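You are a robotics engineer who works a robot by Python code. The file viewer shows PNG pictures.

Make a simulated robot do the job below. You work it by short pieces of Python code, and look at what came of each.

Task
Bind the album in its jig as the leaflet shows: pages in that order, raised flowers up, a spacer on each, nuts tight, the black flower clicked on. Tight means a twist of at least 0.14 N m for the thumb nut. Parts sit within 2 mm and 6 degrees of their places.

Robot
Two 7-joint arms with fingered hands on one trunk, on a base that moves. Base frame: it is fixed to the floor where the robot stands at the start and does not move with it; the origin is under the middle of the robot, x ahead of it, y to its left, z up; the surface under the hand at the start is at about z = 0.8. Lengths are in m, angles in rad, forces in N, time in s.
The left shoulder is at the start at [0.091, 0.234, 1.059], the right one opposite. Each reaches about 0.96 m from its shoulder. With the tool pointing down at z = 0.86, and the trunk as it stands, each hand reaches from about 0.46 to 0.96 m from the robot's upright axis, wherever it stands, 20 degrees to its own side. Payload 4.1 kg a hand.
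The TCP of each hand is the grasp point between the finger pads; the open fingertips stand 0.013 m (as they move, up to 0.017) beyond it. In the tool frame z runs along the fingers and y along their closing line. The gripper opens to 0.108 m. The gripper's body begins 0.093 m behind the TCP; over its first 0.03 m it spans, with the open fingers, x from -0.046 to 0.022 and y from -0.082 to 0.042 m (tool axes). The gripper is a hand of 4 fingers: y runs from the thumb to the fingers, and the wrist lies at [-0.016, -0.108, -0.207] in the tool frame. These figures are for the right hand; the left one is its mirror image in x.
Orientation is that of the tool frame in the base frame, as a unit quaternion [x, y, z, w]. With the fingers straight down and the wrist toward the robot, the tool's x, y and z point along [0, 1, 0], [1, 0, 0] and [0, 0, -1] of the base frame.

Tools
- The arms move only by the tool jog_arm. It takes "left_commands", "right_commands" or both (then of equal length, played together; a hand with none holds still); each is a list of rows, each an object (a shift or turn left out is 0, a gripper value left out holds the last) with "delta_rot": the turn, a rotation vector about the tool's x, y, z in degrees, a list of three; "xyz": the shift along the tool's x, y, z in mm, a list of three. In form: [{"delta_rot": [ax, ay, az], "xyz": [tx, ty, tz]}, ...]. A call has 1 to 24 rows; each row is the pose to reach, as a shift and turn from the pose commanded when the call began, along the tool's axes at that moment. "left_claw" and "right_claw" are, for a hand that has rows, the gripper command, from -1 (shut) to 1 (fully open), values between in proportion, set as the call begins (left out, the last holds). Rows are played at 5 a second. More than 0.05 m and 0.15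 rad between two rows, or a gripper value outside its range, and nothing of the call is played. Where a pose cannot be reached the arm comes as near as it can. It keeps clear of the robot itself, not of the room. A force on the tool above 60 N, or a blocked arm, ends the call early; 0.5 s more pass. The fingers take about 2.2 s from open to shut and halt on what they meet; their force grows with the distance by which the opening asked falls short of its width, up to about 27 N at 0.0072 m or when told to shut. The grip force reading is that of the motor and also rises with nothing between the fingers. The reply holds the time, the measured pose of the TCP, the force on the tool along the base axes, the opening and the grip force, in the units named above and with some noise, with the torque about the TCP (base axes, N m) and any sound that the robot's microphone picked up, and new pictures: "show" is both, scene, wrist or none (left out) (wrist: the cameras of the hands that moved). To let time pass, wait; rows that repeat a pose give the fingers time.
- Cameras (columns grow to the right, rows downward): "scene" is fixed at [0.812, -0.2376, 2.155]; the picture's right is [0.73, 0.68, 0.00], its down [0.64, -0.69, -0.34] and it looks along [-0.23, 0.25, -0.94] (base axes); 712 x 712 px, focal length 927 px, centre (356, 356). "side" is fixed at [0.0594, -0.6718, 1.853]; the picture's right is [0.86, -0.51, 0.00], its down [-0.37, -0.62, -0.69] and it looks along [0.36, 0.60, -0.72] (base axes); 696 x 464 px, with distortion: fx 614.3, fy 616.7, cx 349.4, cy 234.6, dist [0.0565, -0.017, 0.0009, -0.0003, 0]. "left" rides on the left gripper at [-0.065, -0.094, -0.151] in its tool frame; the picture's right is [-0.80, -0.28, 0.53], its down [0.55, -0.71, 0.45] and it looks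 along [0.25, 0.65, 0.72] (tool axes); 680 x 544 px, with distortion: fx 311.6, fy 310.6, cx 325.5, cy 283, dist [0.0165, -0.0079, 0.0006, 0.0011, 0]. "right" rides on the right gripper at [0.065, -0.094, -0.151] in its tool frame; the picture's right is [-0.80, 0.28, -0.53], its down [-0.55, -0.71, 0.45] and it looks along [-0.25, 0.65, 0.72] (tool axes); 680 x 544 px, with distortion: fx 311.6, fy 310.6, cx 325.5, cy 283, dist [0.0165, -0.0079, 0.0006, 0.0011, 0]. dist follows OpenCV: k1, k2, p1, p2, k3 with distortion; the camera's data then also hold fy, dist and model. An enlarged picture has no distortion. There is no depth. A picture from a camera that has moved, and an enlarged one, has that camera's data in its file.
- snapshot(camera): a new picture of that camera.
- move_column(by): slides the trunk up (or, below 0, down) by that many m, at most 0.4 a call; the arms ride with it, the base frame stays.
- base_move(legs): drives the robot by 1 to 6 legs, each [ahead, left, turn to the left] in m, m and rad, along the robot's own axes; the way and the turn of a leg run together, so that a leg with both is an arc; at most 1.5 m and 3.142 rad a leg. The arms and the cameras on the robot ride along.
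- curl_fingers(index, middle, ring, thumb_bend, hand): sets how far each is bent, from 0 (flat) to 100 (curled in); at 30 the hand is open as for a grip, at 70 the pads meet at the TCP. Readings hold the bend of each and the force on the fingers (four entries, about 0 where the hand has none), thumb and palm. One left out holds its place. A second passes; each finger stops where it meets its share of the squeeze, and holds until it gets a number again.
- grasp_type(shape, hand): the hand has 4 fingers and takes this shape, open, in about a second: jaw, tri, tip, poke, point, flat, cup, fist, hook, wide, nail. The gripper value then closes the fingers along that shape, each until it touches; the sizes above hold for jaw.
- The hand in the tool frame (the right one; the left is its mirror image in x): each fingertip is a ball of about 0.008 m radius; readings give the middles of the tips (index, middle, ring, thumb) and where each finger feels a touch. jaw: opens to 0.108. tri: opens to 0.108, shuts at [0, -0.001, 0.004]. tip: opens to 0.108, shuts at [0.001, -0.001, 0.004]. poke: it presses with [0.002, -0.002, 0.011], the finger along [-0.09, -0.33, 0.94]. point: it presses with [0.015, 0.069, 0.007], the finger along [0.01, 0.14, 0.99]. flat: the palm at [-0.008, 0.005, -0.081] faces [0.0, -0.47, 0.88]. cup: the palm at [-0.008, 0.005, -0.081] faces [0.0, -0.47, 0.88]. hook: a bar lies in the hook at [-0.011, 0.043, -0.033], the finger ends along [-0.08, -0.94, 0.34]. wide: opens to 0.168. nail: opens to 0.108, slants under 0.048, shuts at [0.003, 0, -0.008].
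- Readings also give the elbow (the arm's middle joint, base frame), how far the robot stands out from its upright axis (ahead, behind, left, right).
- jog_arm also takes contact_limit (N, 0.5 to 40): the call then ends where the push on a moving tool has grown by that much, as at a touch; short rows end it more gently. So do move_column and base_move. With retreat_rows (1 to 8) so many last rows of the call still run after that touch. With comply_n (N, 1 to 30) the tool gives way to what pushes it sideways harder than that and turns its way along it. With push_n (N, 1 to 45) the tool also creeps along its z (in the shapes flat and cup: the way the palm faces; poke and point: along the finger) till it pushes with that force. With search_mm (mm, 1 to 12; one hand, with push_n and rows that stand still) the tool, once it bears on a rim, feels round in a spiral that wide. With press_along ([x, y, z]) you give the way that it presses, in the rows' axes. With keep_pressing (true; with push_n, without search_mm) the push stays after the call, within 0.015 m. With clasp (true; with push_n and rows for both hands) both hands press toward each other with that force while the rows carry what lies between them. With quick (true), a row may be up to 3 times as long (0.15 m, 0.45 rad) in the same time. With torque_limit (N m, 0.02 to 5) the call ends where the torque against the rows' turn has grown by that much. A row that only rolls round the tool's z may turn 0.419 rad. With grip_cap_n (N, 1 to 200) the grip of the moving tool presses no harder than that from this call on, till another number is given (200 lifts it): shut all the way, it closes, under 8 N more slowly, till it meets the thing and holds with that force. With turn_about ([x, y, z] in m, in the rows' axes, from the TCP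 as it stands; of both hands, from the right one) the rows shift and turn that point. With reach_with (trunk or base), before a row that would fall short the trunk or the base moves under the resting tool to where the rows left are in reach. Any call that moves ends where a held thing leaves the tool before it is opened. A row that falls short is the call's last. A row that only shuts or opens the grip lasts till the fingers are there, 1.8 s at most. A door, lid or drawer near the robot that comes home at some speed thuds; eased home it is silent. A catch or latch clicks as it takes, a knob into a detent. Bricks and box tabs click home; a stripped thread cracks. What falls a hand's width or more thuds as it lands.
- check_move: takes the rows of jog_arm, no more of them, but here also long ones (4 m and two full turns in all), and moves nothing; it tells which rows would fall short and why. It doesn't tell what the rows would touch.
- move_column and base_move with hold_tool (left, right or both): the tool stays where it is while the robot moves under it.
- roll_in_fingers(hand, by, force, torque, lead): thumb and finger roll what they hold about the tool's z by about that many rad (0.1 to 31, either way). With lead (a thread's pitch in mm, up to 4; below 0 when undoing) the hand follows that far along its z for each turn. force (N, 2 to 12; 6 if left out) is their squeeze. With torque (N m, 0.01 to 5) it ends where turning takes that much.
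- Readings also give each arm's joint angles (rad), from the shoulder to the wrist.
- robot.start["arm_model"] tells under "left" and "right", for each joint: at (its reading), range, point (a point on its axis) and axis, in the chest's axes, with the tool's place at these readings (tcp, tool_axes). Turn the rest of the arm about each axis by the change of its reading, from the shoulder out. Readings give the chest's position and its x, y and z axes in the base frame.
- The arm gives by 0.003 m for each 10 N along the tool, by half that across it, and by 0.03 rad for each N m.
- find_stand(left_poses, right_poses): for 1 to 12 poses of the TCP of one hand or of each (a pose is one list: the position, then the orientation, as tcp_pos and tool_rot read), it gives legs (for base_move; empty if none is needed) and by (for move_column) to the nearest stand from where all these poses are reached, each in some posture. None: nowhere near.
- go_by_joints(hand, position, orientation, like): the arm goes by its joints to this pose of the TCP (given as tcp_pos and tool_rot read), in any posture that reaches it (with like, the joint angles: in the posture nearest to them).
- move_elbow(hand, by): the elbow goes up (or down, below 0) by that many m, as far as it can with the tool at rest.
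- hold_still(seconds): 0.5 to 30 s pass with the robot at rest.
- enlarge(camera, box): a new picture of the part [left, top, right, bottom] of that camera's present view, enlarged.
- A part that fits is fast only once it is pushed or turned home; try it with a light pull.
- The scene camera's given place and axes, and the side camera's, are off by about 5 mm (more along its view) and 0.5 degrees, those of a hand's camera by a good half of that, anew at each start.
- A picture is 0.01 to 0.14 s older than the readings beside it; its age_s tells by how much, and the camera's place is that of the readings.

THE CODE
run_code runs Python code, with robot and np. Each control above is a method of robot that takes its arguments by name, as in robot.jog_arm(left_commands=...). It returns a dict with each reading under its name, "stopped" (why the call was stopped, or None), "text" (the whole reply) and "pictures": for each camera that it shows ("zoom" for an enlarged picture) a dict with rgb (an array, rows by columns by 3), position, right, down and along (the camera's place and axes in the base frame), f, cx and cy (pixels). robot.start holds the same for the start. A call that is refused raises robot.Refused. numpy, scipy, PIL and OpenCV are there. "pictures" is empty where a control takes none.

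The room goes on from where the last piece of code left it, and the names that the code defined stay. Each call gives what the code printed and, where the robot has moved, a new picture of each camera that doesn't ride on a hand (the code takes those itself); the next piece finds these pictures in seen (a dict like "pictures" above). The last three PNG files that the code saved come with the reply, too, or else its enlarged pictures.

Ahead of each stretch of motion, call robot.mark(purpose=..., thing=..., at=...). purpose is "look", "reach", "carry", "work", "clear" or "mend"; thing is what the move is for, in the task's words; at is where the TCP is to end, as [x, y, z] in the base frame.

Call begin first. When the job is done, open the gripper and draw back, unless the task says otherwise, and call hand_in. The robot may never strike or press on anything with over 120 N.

Request:
begin()

```text
The code runs in /workdir/runs/start0.
t: 0.0
left_tcp_pos: [0.5948, 0.1927, 1.0478]
left_tool_rot: [0.706, 0.708, 0.0, -0.001]
left_contact_force: [0.0, 0.6, -0.1]
left_moment: [0.0, -0.02, 0.01]
left_finger_gap: 0.1076
left_finger_force: 0.2
left_shape: jaw
left_bend: [30.0, 30.0, 30.0, 30.0]
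left_finger forces: [0.1, 0.0, 0.1, 0.0, 0.1, 0.0]
left_fingertips: [[-0.0089, 0.0612, 0.0037], [0.0103, 0.0618, 0.0035], [0.0281, 0.0627, -0.0004], [0.0066, -0.0618, 0.0015]]
left_joint angles: [1.325, 1.072, -0.681, 2.21, 1.251, -1.817, 1.274]
left_elbow: [0.379, 0.4913, 1.0896]
right_tcp_pos: [0.6384, -0.2291, 1.0612]
right_tool_rot: [0.707, 0.707, -0.001, -0.001]
right_contact_force: [0.0, 0.6, -0.1]
right_moment: [0.02, -0.02, 0.0]
right_finger_gap: 0.1077
right_finger_force: 0.0
right_shape: jaw
right_bend: [30.0, 30.0, 30.0, 30.0]
right_finger forces: [0.0, 0.0, 0.0, 0.0, 0.0, 0.0]
right_fingertips: [[0.0094, 0.0614, 0.0038], [-0.0099, 0.0616, 0.0041], [-0.0283, 0.0618, 0.0], [-0.0069, -0.0613, 0.0018]]
right_joint angles: [1.433, 1.143, -0.726, 1.66, -1.862, 1.646, -2.386]
right_elbow: [0.3634, -0.4961, 1.1294]
trunk travel left (down, up): [-0.55, 0.39]
robot x, y, heading: [0.0029, 0.0017, 0.0]
stands out: [0.72, 0.289, 0.568, 0.579]
chest position: [0.005, 0.0014, 1.0433]
chest axes: [[1.0, 0.0, -0.0043], [0.0, 1.0, 0.0002], [0.0043, -0.0002, 1.0]]
at 0 s; pictures: scene, side
```

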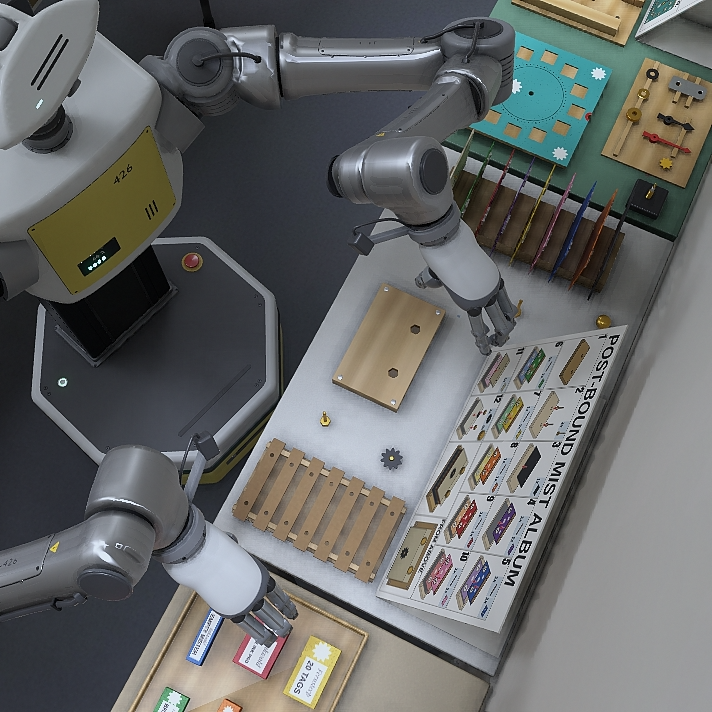

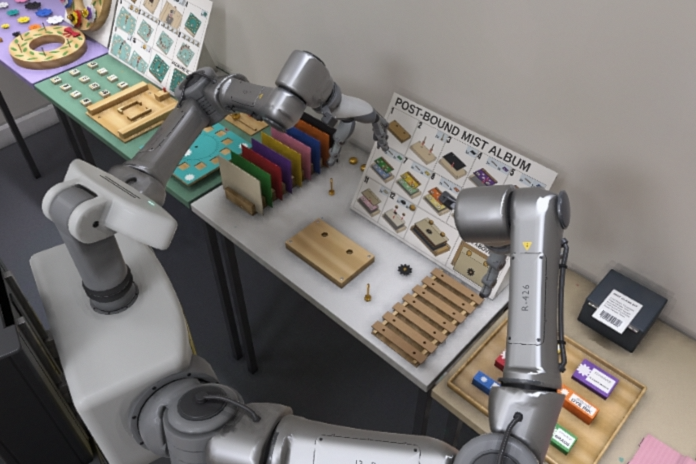

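```python
import os
print(os.getcwd())
print(robot.start.keys())
from PIL import Image
def save(p,name):
    Image.fromarray(np.asarray(p['rgb']).astype('uint8')).save(name)
r=robot.enlarge(camera='scene',box=[370,315,640,640])
print(r['text'])
p=r['pictures']['zoom']; print({k:v for k,v in p.items() if k!='rgb'}, p['rgb'].shape)
Image.fromarray(p['rgb']).rotate(90+22,expand=True,resample=Image.BICUBIC).save('leaf.png')
r=robot.enlarge(camera='side',box=[340,85,570,305])
save(r['pictures']['zoom'],'leaf2.png')
```

```text
/workdir/runs/start0
dict_keys(['stopped', 'text', 't', 'left_tcp_pos', 'left_tool_rot', 'left_contact_force', 'left_moment', 'left_finger_gap', 'left_finger_force', 'left_shape', 'left_bend', 'left_finger forces', 'left_fingertips', 'left_joint angles', 'left_elbow', 'right_tcp_pos', 'right_tool_rot', 'right_contact_force', 'right_moment', 'right_finger_gap', 'right_finger_force', 'right_shape', 'right_bend', 'right_finger forces', 'right_fingertips', 'right_joint angles', 'right_elbow', 'trunk travel left (down, up)', 'robot x, y, heading', 'stands out', 'chest position', 'chest axes', 'pictures', 'arm_model'])
2.19 times; it has an f, cx and cy of its own
{'position': array([ 0.812 , -0.2376,  2.155 ]), 'right': array([0.7335, 0.6797, 0.    ]), 'down': array([ 0.638 , -0.6885, -0.3448]), 'along': array([-0.2344,  0.2529, -0.9387]), 'f': 2031.7, 'cx': 29.6, 'cy': 89.8, 'age_s': 0.106} (712, 712, 3)
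at 0 s; pictures: leaf.png, leaf2.png
```

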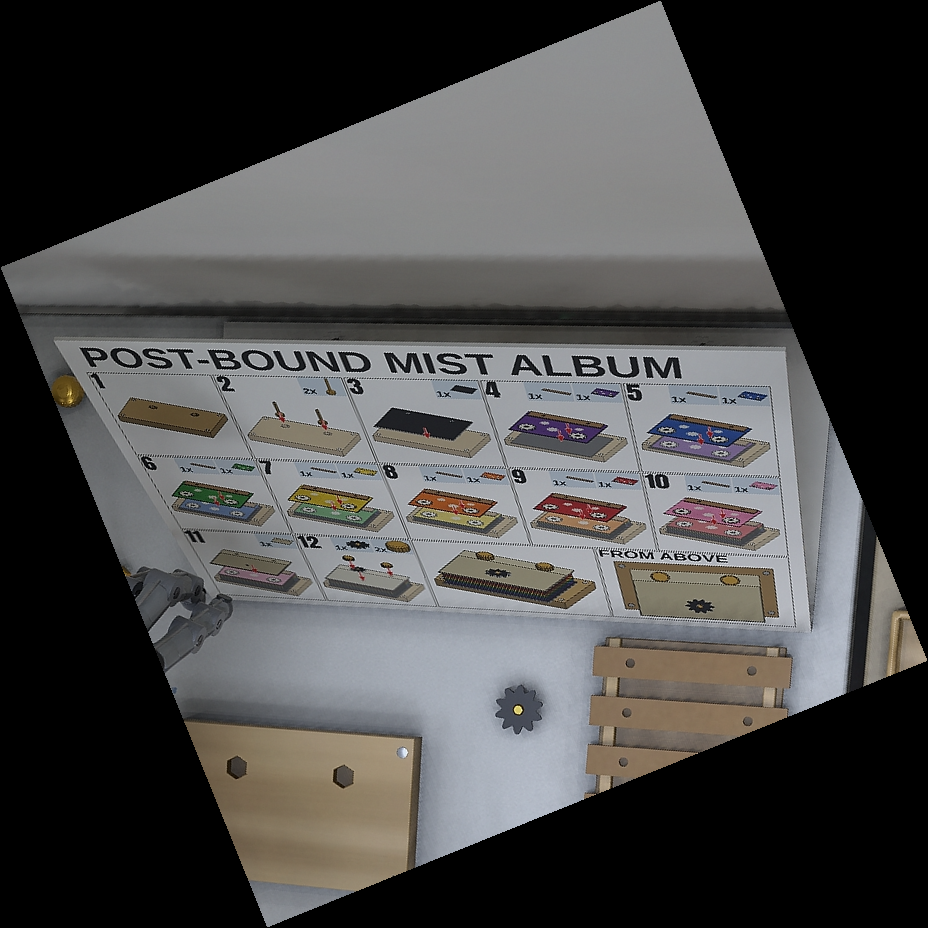

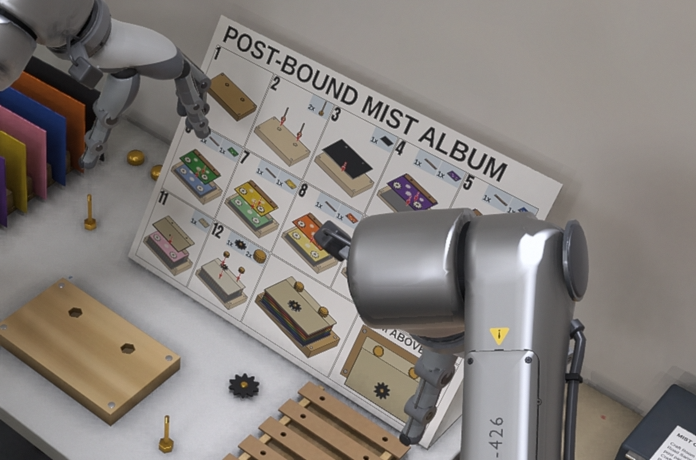

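```python
import cv2
def zoom(cam,box):
    return robot.enlarge(camera=cam,box=list(box))['pictures']['zoom']
def ray(p,u,v):
    d=p['along']+p['right']*(u-p['cx'])/p['f']+p['down']*(v-p['cy'])/p.get('fy',p['f'])
    return d/np.linalg.norm(d)
def rayd(p,u,v):
    if 'dist' in p and p['dist'] is not None:
        K=np.array([[p['f'],0,p['cx']],[0,p.get('fy',p['f']),p['cy']],[0,0,1.]])
        x,y=cv2.undistortPoints(np.array([[[u,v]]],float),K,np.array(p['dist'],float))[0,0]
        d=p['along']+p['right']*x+p['down']*y
        return d/np.linalg.norm(d)
    return ray(p,u,v)
def onz(p,u,v,z):
    d=rayd(p,u,v); return p['position']+d*(z-p['position'][2])/d[2]
def proj(p,X):
    X=np.asarray(X,float); d=X-p['position']
    x=d@p['right']/(d@p['along']); y=d@p['down']/(d@p['along'])
    if 'dist' in p and p['dist'] is not None:
        k1,k2,p1,p2,k3=p['dist']; r2=x*x+y*y; s=1+k1*r2+k2*r2**2+k3*r2**3
        x,y=x*s+2*p1*x*y+p2*(r2+2*x*x), y*s+p1*(r2+2*y*y)+2*p2*x*y
    return np.stack([p['cx']+p['f']*x,p['cy']+p.get('fy',p['f'])*y],-1)
def tri(obs):
    A=np.zeros((3,3));b=np.zeros(3)
    for p,u,v in obs:
        d=rayd(p,u,v);M=np.eye(3)-np.outer(d,d);A+=M;b+=M@p['position']
    X=np.linalg.solve(A,b)
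    res=[np.linalg.norm(np.cross(X-p['position'],rayd(p,u,v))) for p,u,v in obs]
    return X,res
S0=robot.start['pictures']['scene'];D0=robot.start['pictures']['side']
print({k:v for k,v in D0.items() if k!='rgb'})
# mosaic of scene at 6x
def mosaic(cam,box,step=116,sc=6):
    base=robot.start['pictures'][cam]
    l,t,r_,b=box
    out=np.zeros(((b-t)*sc,(r_-l)*sc,3),np.uint8)
    for y in range(t,b,step-8):
        for x in range(l,r_,step-8):
            x0=min(x,712-step);y0=min(y,712-step)
            z=zoom(cam,[x0,y0,x0+step,y0+step])
            s=z['f']/base['f']
            # map zoom px -> out px
            a=sc/s
            M=np.array([[a,0,(base['cx']-l)*sc-a*z['cx']],[0,a,(base['cy']-t)*sc-a*z['cy']]])
            w=cv2.warpAffine(z['rgb'],M,(out.shape[1],out.shape[0]),flags=cv2.INTER_CUBIC)
            m=cv2.warpAffine(np.ones(z['rgb'].shape[:2],np.uint8),M,(out.shape[1],out.shape[0]),flags=cv2.INTER_NEAREST)
            m=cv2.erode(m,np.ones((5,5),np.uint8))
            out[m>0]=w[m>0]
    q=dict(base);q['rgb']=out;q['f']=base['f']*sc;q['cx']=(base['cx']-l)*sc;q['cy']=(base['cy']-t)*sc
    return q
ML=mosaic('scene',[370,315,640,640])
src=(np.array([[628,325],[500,632],[377,596],[488,347]],float)-[370,315])*6
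dst=np.array([[0,0],[2400,0],[2400,1500],[0,1500]],float)
H=cv2.getPerspectiveTransform(src.astype('f'),dst.astype('f'))
L=cv2.warpPerspective(ML['rgb'],H,(2400,1500),flags=cv2.INTER_CUBIC)
Image.fromarray(L[150:1050,:1250]).save('l1.png');Image.fromarray(L[150:1050,1150:]).save('l2.png');Image.fromarray(L[950:,:]).resize((1800,412)).save('l3.png')
```

```text
{'position': array([ 0.0594, -0.6718,  1.853 ]), 'right': array([ 0.858 , -0.5136,  0.    ]), 'down': array([-0.3693, -0.617 , -0.6949]), 'along': array([ 0.3569,  0.5963, -0.7191]), 'f': 614.3, 'cx': 349.4, 'cy': 234.6, 'fy': 616.7, 'dist': array([ 0.0565, -0.017 ,  0.0009, -0.0003,  0.    ]), 'model': 'radial', 'age_s': 0.121}
at 0 s; pictures: l1.png, l2.png, l3.png
```

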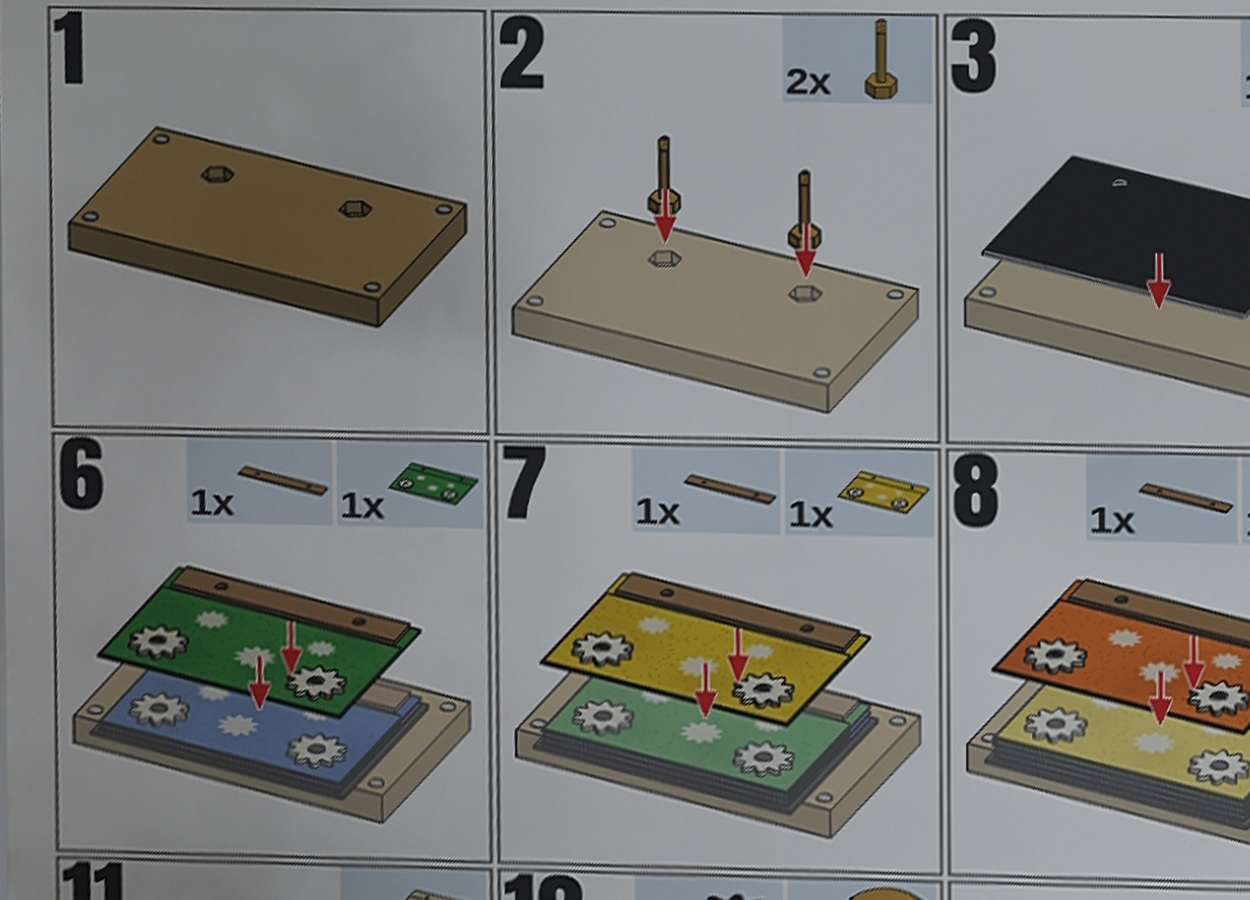

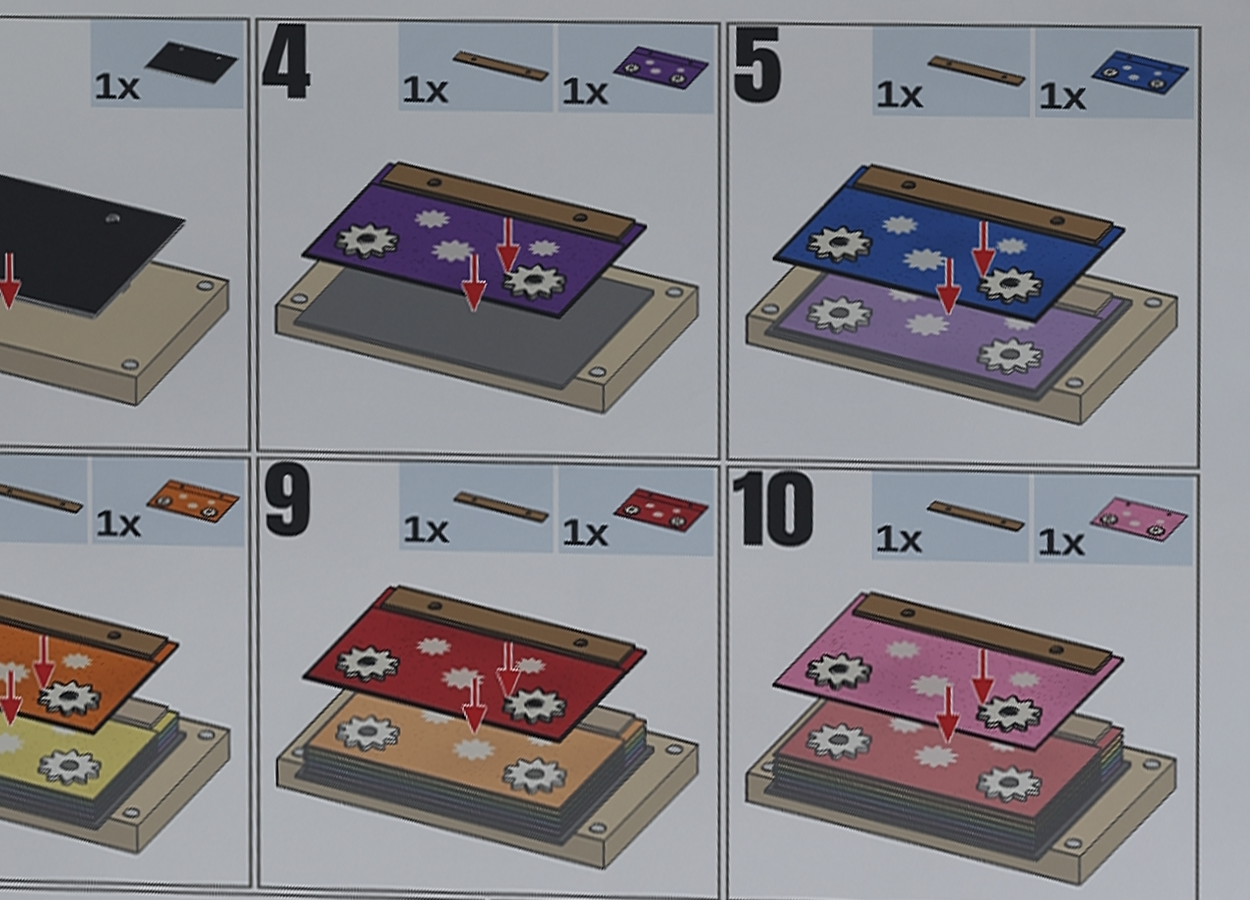

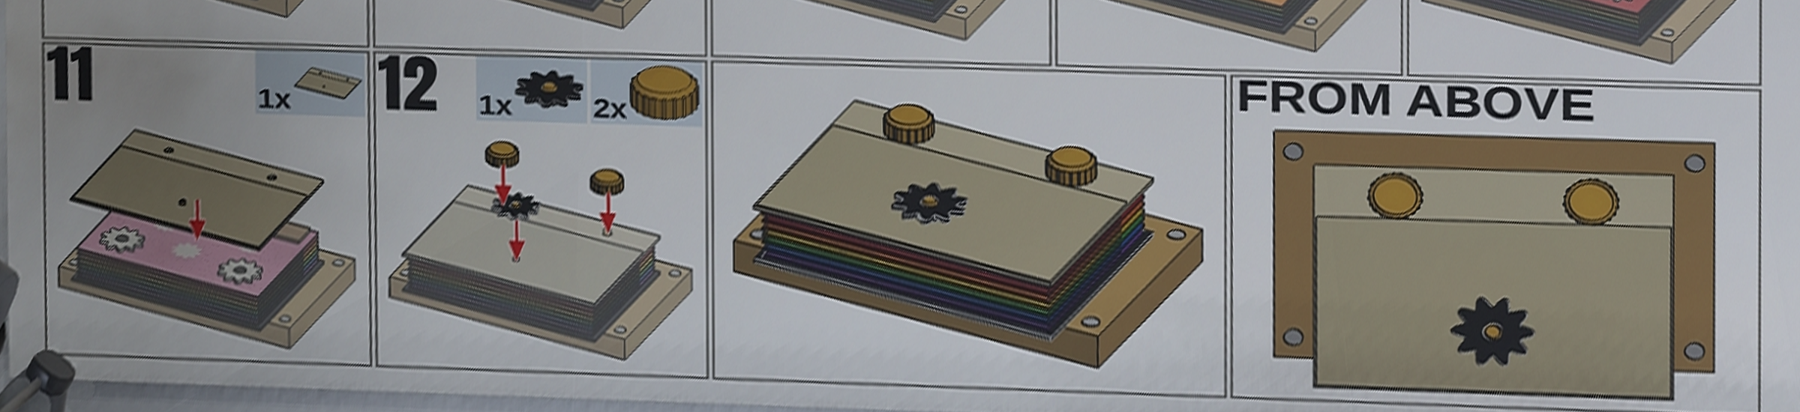

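```python
MR=mosaic('scene',[430,115,670,350])
Image.fromarray(MR['rgb']).save('rack.png')
z=zoom('side',[205,105,345,225]);ZR=z
Image.fromarray(z['rgb']).resize((1392,928),Image.BICUBIC).save('rack2.png')
MJ=mosaic('scene',[220,270,470,600])
Image.fromarray(MJ['rgb']).resize((1125,1485),Image.BICUBIC).save('jig.png')
```

```text
at 0 s; pictures: rack.png, rack2.png, jig.png
```

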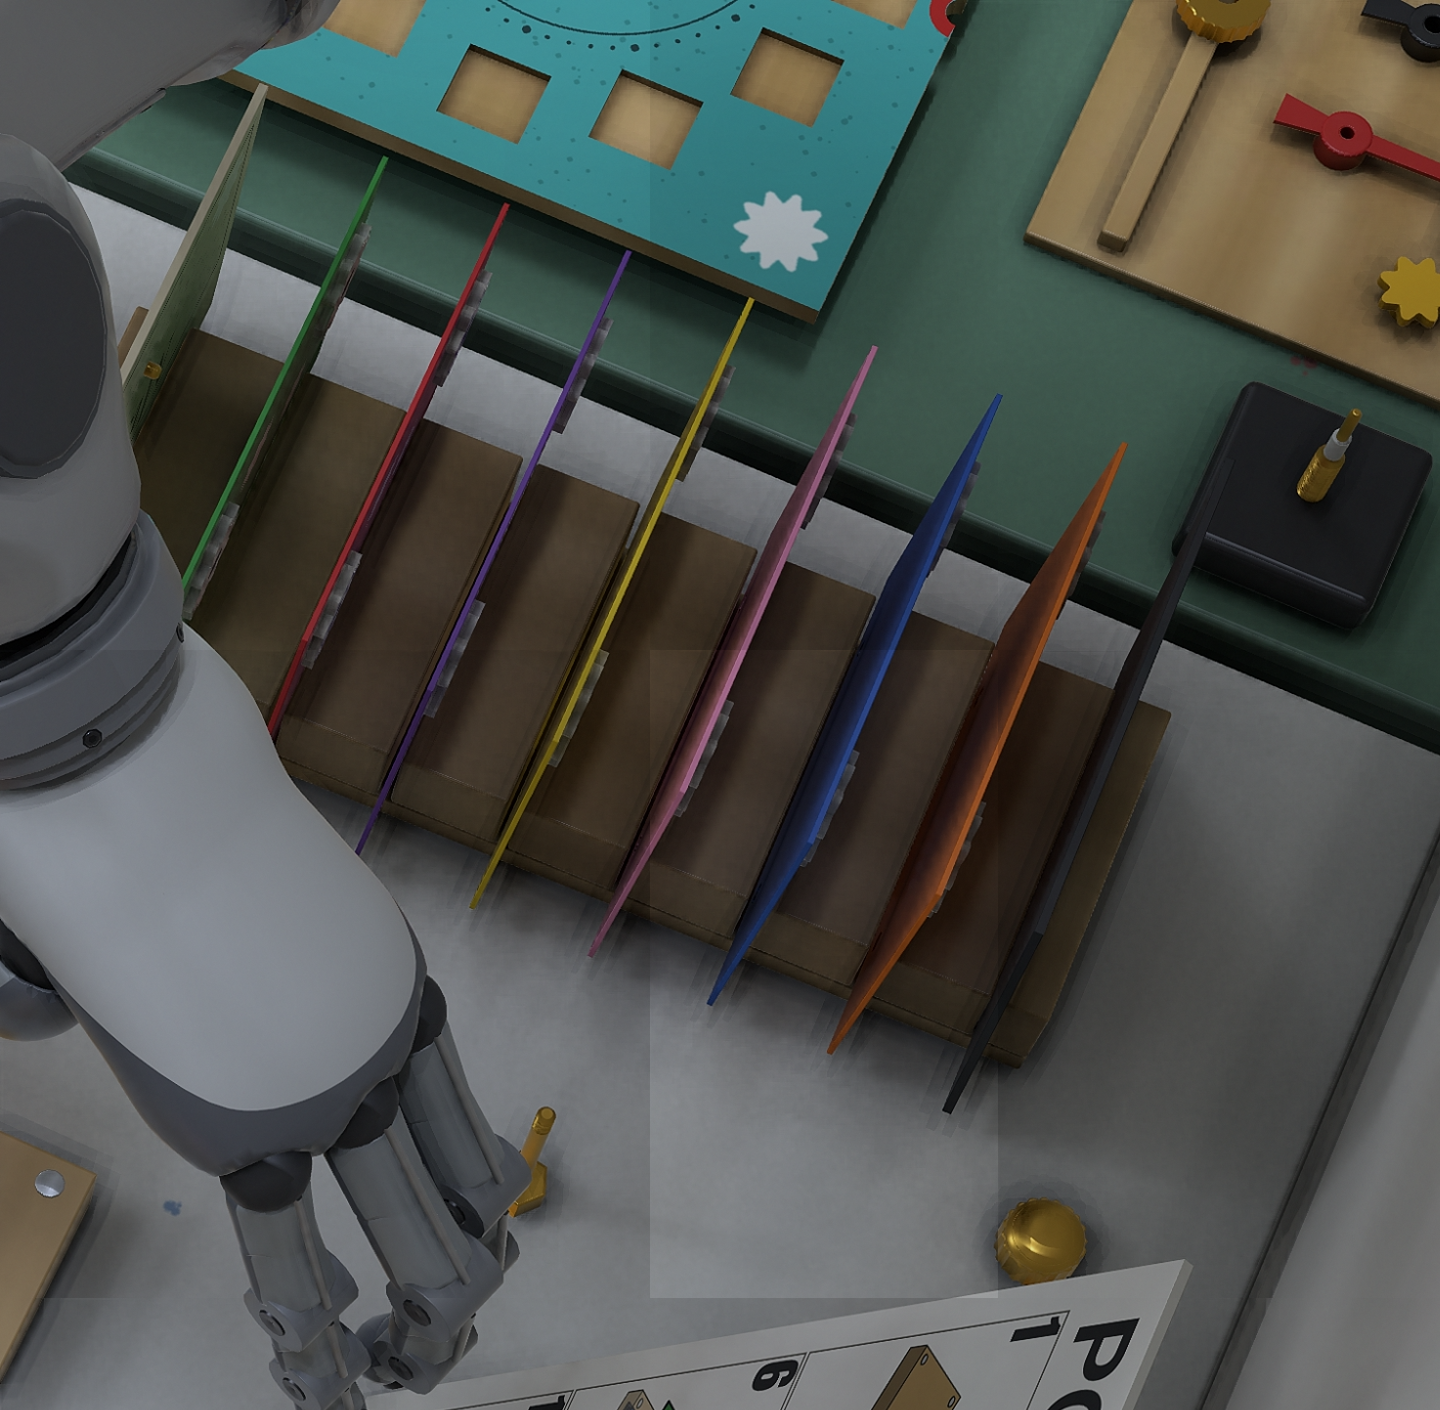

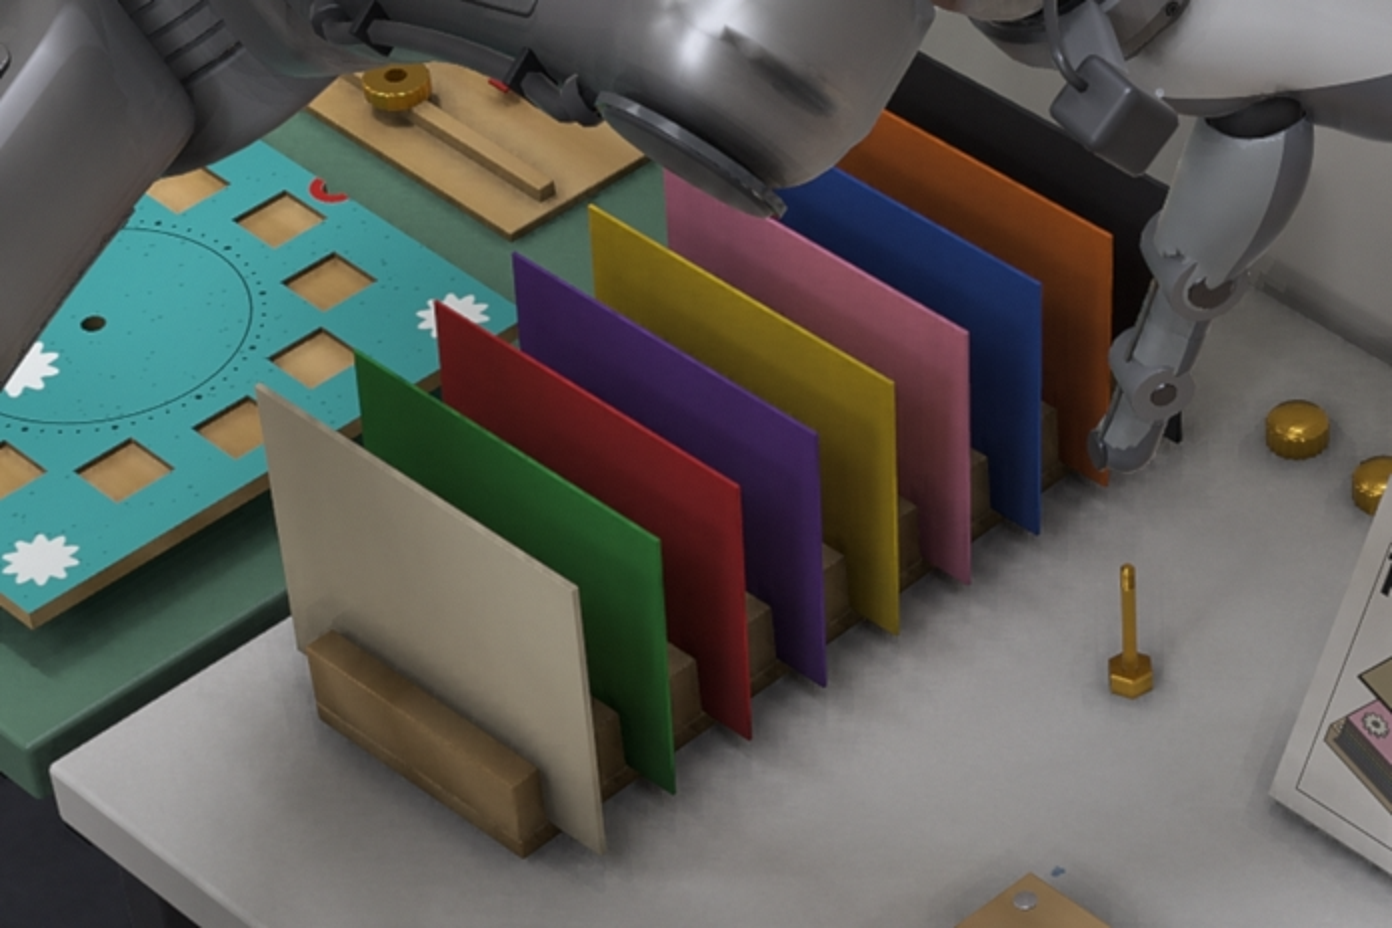

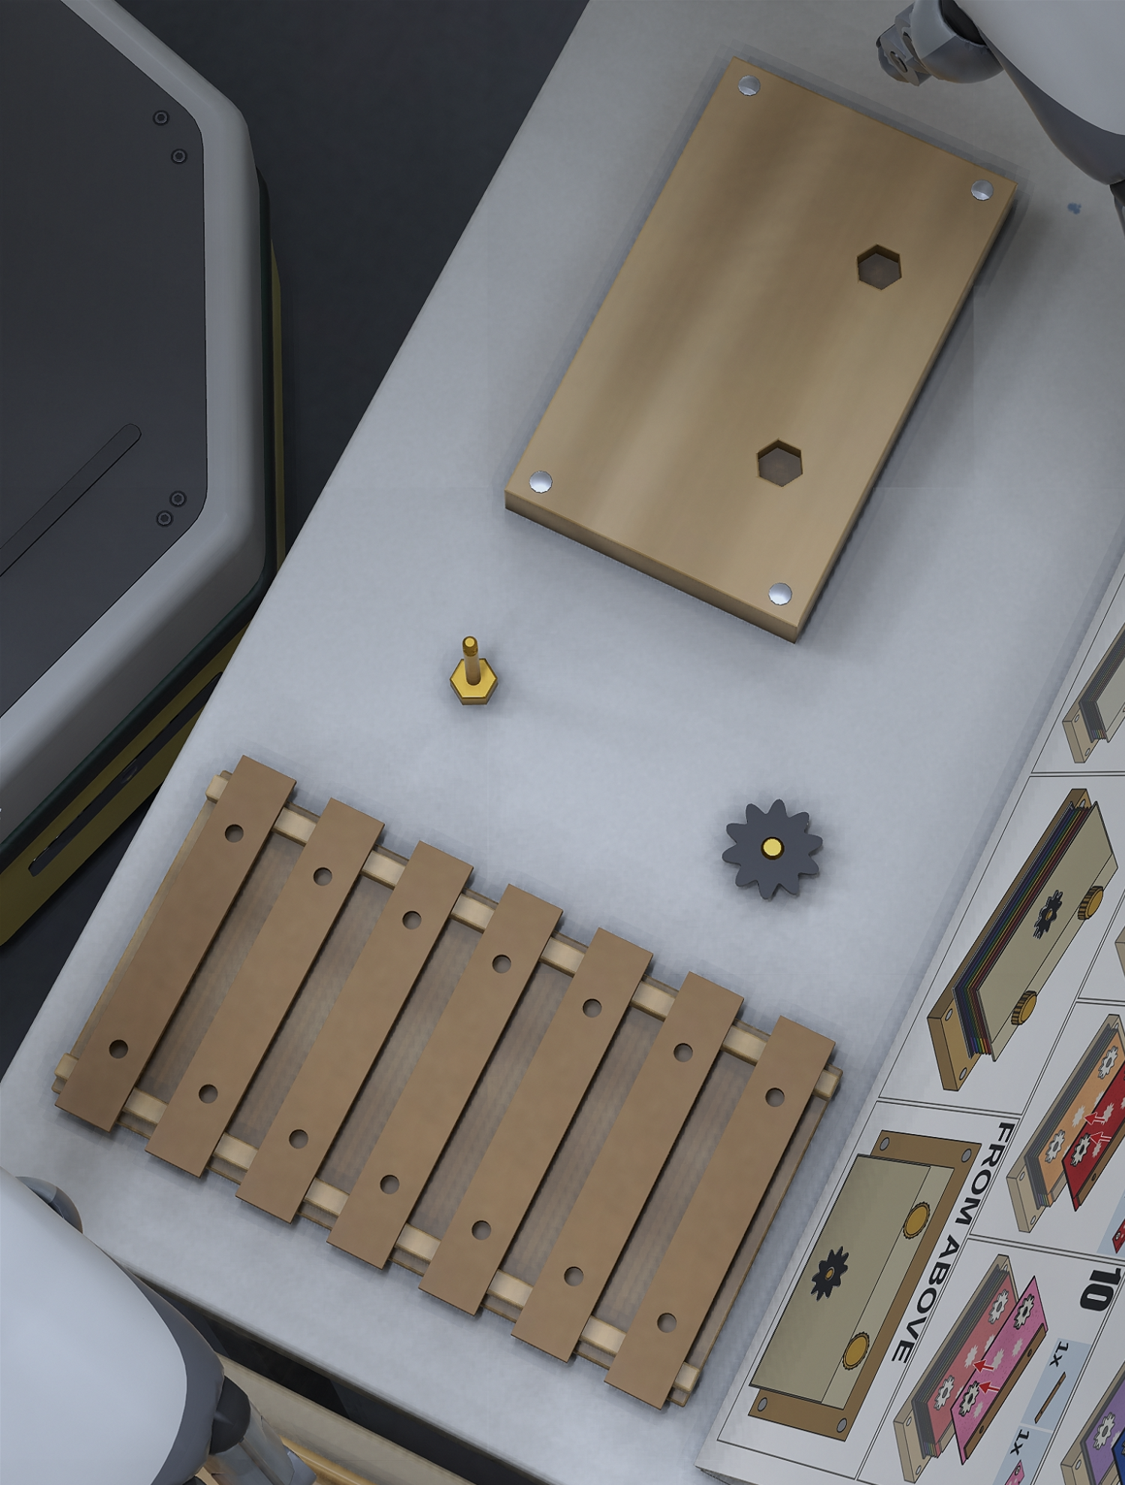

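```python
ZJ=zoom('side',[275,205,395,305]);Image.fromarray(ZJ['rgb']).resize((1392,928),Image.BICUBIC).save('a.png')
ZS=zoom('side',[355,255,495,375]);Image.fromarray(ZS['rgb']).resize((1392,928),Image.BICUBIC).save('b.png')
print(robot.start['arm_model'])
for n,(u,v) in dict(j1=(735,57),j2=(1017,184),j3=(797,627),j4=(505,491)).items():
    print(n,onz(MJ,u/0.75,v/0.75,0.82))
```

```text
{'left': {'at': [1.32418, 1.07198, -0.68085, 2.21028, 1.2521, -1.81654, 1.27392], 'range': [[-1.15192, 2.96706], [-0.40143, 2.56563], [-2.56563, 2.56563], [0.03491, 2.51327], [-2.86234, 2.86234], [-2.00713, 2.00713], [-3.00197, 3.00197]], 'point': [[0.0655, 0.1658, 0.0006], [0.0865, 0.2346, 0.0163], [0.1663, 0.317, 0.0212], [0.3718, 0.4899, 0.0478], [0.4092, 0.3984, 0.0966], [0.4761, 0.2093, 0.2166], [0.5095, 0.2093, 0.173]], 'axis': [[0.0013, -0.9554, -0.2954], [0.2401, -0.2864, 0.9275], [-0.6946, -0.7181, -0.042], [0.3758, -0.3125, -0.8724], [-0.0776, 0.9275, -0.3657], [-0.7592, -0.2927, -0.5813], [-0.6079, 0.0, 0.794]], 'slides': [False, False, False, False, False, False, False], 'tcp': [0.5859, 0.1931, 0.0105], 'tool_axes': [[-0.0001, 1.0, 0.0], [1.0, 0.0001, 0.0077], [0.0077, 0.0, -1.0]]}, 'right': {'at': [1.43222, 1.14302, -0.72606, 1.66051, -1.86209, 1.64497, -2.38552], 'range': [[-1.15192, 2.96706], [-0.40143, 2.56563], [-2.56563, 2.56563], [0.03491, 2.51327], [-2.86234, 2.86234], [-2.00713, 2.00713], [-3.00197, 3.00197]], 'point': [[0.0655, -0.1655, 0.0006], [0.087, -0.2336, 0.0186], [0.1626, -0.3186, 0.0342], [0.3577, -0.4975, 0.0868], [0.4361, -0.4467, 0.1453], [0.5197, -0.2456, 0.2303], [0.5531, -0.2456, 0.1867]], 'axis': [[-0.0013, -0.9553, 0.2957], [-0.1341, -0.2928, -0.9467], [0.6583, -0.7404, 0.1358], [-0.4648, -0.258, 0.847], [0.5308, 0.6845, 0.4998], [-0.5453, 0.7272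, -0.4169], [0.6076, 0.0003, -0.7942]], 'slides': [False, False, False, False, False, False, False], 'tcp': [0.6295, -0.2293, 0.0242], 'tool_axes': [[-0.0006, 1.0, 0.0], [1.0, 0.0006, 0.0073], [0.0073, 0.0, -1.0]]}}
j1 [0.42643987 0.24191419 0.82      ]
j2 [0.53071429 0.27262445 0.82      ]
j3 [0.58192456 0.10144794 0.82      ]
j4 [0.47756785 0.07006744 0.82      ]
at 0 s; pictures: a.png, b.png
```

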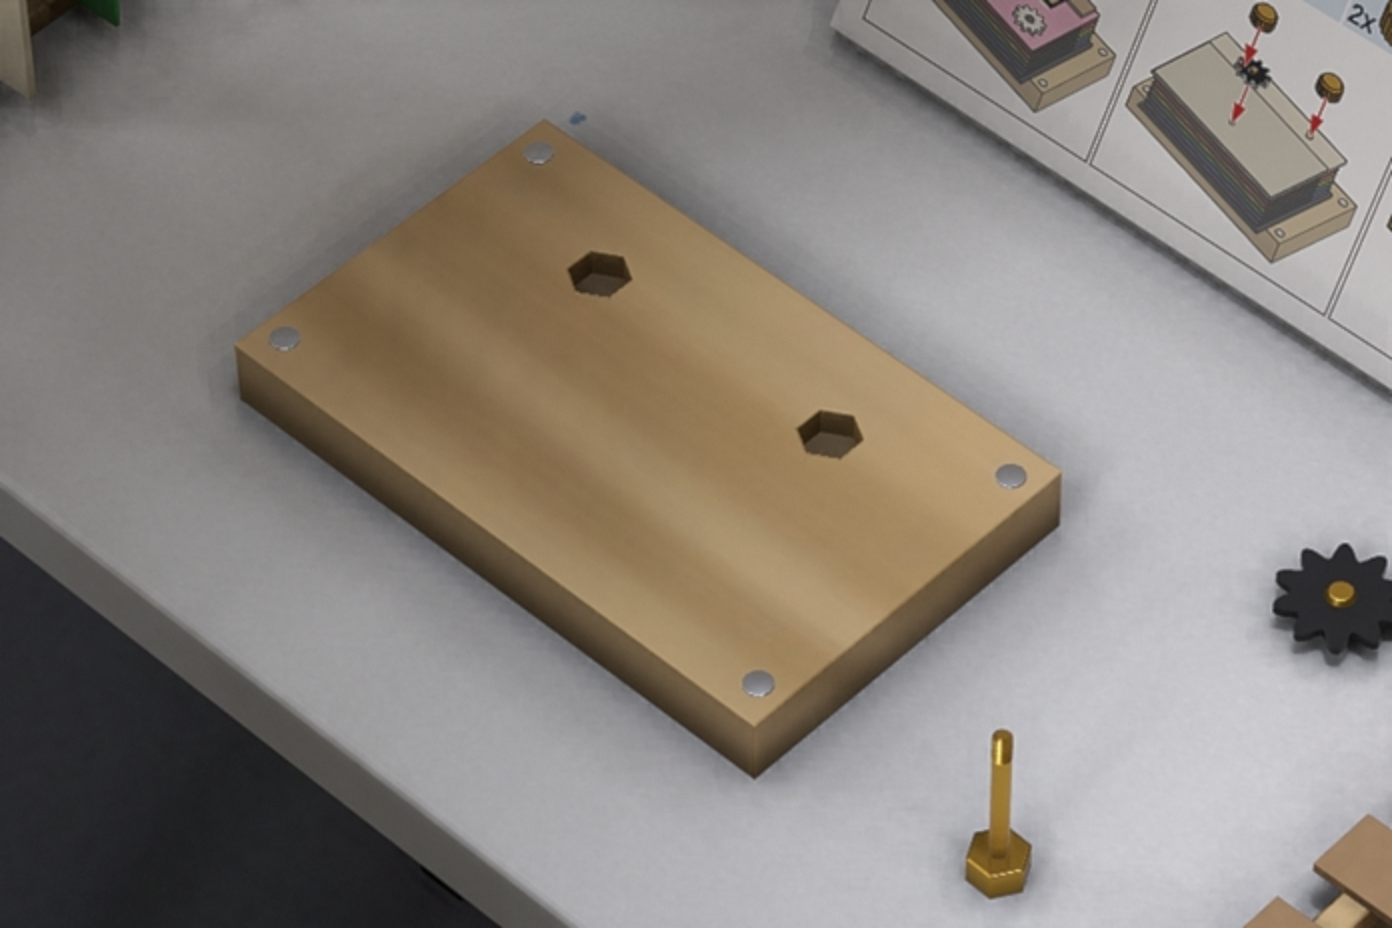

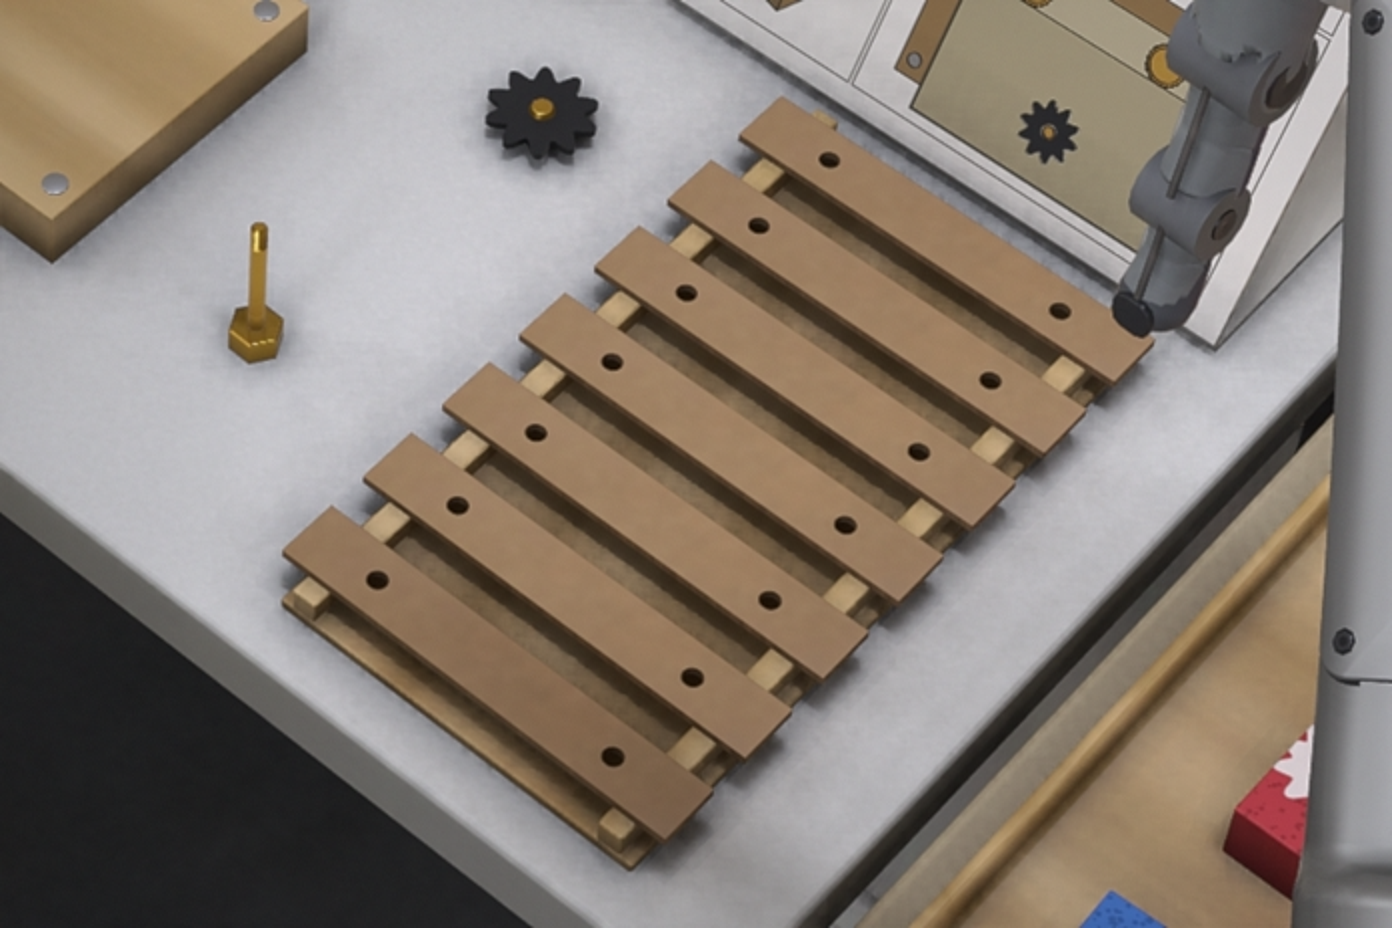

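```python
np.set_printoptions(precision=4,suppress=True,linewidth=150)
def up(p,s):
    q=dict(p);q['f']=p['f']*s;q['cx']=(p['cx']+.5)*s-.5;q['cy']=(p['cy']+.5)*s-.5
    if 'fy' in p:q['fy']=p['fy']*s
    q['rgb']=cv2.resize(p['rgb'],None,fx=s,fy=s,interpolation=cv2.INTER_CUBIC);return q
MJs=up(MJ,.75);ZJ2=up(ZJ,2);ZS2=up(ZS,2);ZR2=up(ZR,2)
print({k:v for k,v in ZJ.items() if k!='rgb'})
C=dict(
 s1=[(MJs,749,85),(ZJ2,285,338)],s2=[(MJs,982,190),(ZJ2,538,153)],s3=[(MJs,780,593),(ZJ2,1010,475)],s4=[(MJs,541,481),(ZJ2,758,683)],
 j1=[(MJs,735,57),(ZJ2,236,346)],j2=[(MJs,1017,184),(ZJ2,544,120)],j3=[(MJs,797,627),(ZJ2,1061,472)],j4=[(MJs,505,491),(ZJ2,754,725)],j4b=[(MJs,506,508),(ZJ2,754,778)],j3b=[(MJs,795,642),(ZJ2,1060,524)],
 hL=[(MJs,879.5,267),(ZJ2,600,273.5)],hR=[(MJs,780,463),(ZJ2,830,434)],
 postRtop=[(MJs,470,642),(ZJ2,1003,735)],flower=[(MJs,772,847),(ZJ2,1341,591)],
 sp0a=[(MJs,234,833),(ZS2,377,580)],sp0b=[(MJs,119,1049),(ZS2,612,757)],sp6a=[(MJs,775,1097),(ZS2,829,159)],sp6b=[(MJs,667,1323),(ZS2,1060,311)],
 sp0c1=[(MJs,244,756),(ZS2,283,551)],sp0c2=[(MJs,297,781),(ZS2,332,506)],sp0c3=[(MJs,110,1130),(ZS2,713,792)],sp0c4=[(MJs,57,1104),(ZS2,666,836)],
 postLtop=[(MR,546,1113),(ZR2,1128,568)],nut1=[(MR,1042,1236),(ZR2,1297,418)],
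 beigeTL=[(MR,263,86),(ZR2,260,385)],greenTL=[(MR,385,158),(ZR2,356,348)],redTL=[(MR,506,205),(ZR2,437,301)],purpTL=[(MR,628,252),(ZR2,515,253)],yelTL=[(MR,751,299),(ZR2,590,205)],
 pinkTR=[(MR,684,792),(ZR2,967,331)],blueTR=[(MR,810,842),(ZR2,1040,283)],orTR=[(MR,937,893),(ZR2,1111,235)],redTR=[(MR,305,640),(ZR2,739,487)],
 yelBR=[(MR,473,908),(ZR2,898,634)],pinkBR=[(MR,591,956),(ZR2,969,584)],blueBR=[(MR,711,1004),(ZR2,1039,535)],orBR=[(MR,831,1053),(ZR2,1108,487)],blkBR=[(MR,947,1112),(ZR2,1180,442)])
T={}
for k,o in C.items():
    X,res=tri(o);T[k]=X;print(k,X,np.round(res,4))
L0=robot.snapshot(camera='left')['pictures']['left'];R0=robot.snapshot(camera='right')['pictures']['right']
save(up(L0,2),'a.png');save(up(R0,2),'b.png')
```

```text
{'position': array([ 0.0594, -0.6718,  1.853 ]), 'right': array([ 0.858 , -0.5136,  0.    ]), 'down': array([-0.3693, -0.617 , -0.6949]), 'along': array([ 0.3569,  0.5963, -0.7191]), 'f': 2836.9, 'cx': 414.3, 'cy': 136.0, 'age_s': 0.121}
s1 [0.4405 0.2333 0.8252] [0.0025 0.0025]
s2 [0.5262 0.2584 0.8252] [0.0026 0.0026]
s3 [0.5721 0.1033 0.823 ] [0.0027 0.0027]
s4 [0.4863 0.0783 0.8223] [0.0025 0.0025]
j1 [0.4293 0.2384 0.8238] [0.0025 0.0025]
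j2 [0.5335 0.2684 0.825 ] [0.0026 0.0026]
j3 [0.5839 0.0987 0.8218] [0.0027 0.0027]
j4 [0.4794 0.0679 0.8216] [0.0021 0.0021]
j4b [0.4791 0.068  0.8021] [0.0023 0.0023]
j3b [0.5839 0.0988 0.8028] [0.0031 0.0031]
hL [0.5191 0.2132 0.8245] [0.0026 0.0026]
hR [0.5413 0.1375 0.8231] [0.0027 0.0027]
postRtop [0.5143 0.0153 0.8513] [0.0025 0.0025]
flower [0.6267 0.0394 0.8109] [0.0029 0.0029]
sp0a [ 0.4939 -0.0776  0.8156] [0.002 0.002]
sp0b [ 0.5164 -0.1537  0.8137] [0.002 0.002]
sp6a [ 0.6832 -0.0222  0.817 ] [0.0027 0.0027]
sp6b [ 0.7059 -0.0984  0.8151] [0.0029 0.0029]
sp0c1 [ 0.4778 -0.0566  0.815 ] [0.002 0.002]
sp0c2 [ 0.4968 -0.051   0.8152] [0.0022 0.0022]
sp0c3 [ 0.5328 -0.1745  0.8124] [0.0025 0.0025]
sp0c4 [ 0.5145 -0.18    0.8138] [0.0022 0.0022]
postLtop [0.6131 0.3471 0.854 ] [0.0038 0.0038]
nut1 [0.7238 0.425  0.8154] [0.0039 0.0039]
beigeTL [0.3858 0.4916 0.9227] [0.003 0.003]
greenTL [0.421  0.4997 0.9174] [0.0028 0.0028]
redTL [0.453  0.5101 0.9168] [0.0032 0.0032]
purpTL [0.485  0.5204 0.9168] [0.0033 0.0033]
yelTL [0.5169 0.5309 0.917 ] [0.0032 0.0032]
pinkTR [0.5923 0.4104 0.9154] [0.0031 0.0031]
blueTR [0.624  0.4203 0.9158] [0.0035 0.0035]
orTR [0.6557 0.43   0.9164] [0.0036 0.0036]
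redTR [0.4958 0.3795 0.9145] [0.0031 0.0031]
yelBR [0.5545 0.399  0.8126] [0.0035 0.0035]
pinkBR [0.5865 0.4093 0.8125] [0.0037 0.0037]
blueBR [0.6188 0.4198 0.8123] [0.004 0.004]
orBR [0.6511 0.4299 0.8124] [0.0042 0.0042]
blkBR [0.6839 0.4371 0.8131] [0.004 0.004]
at 0 s; pictures: a.png, b.png
```

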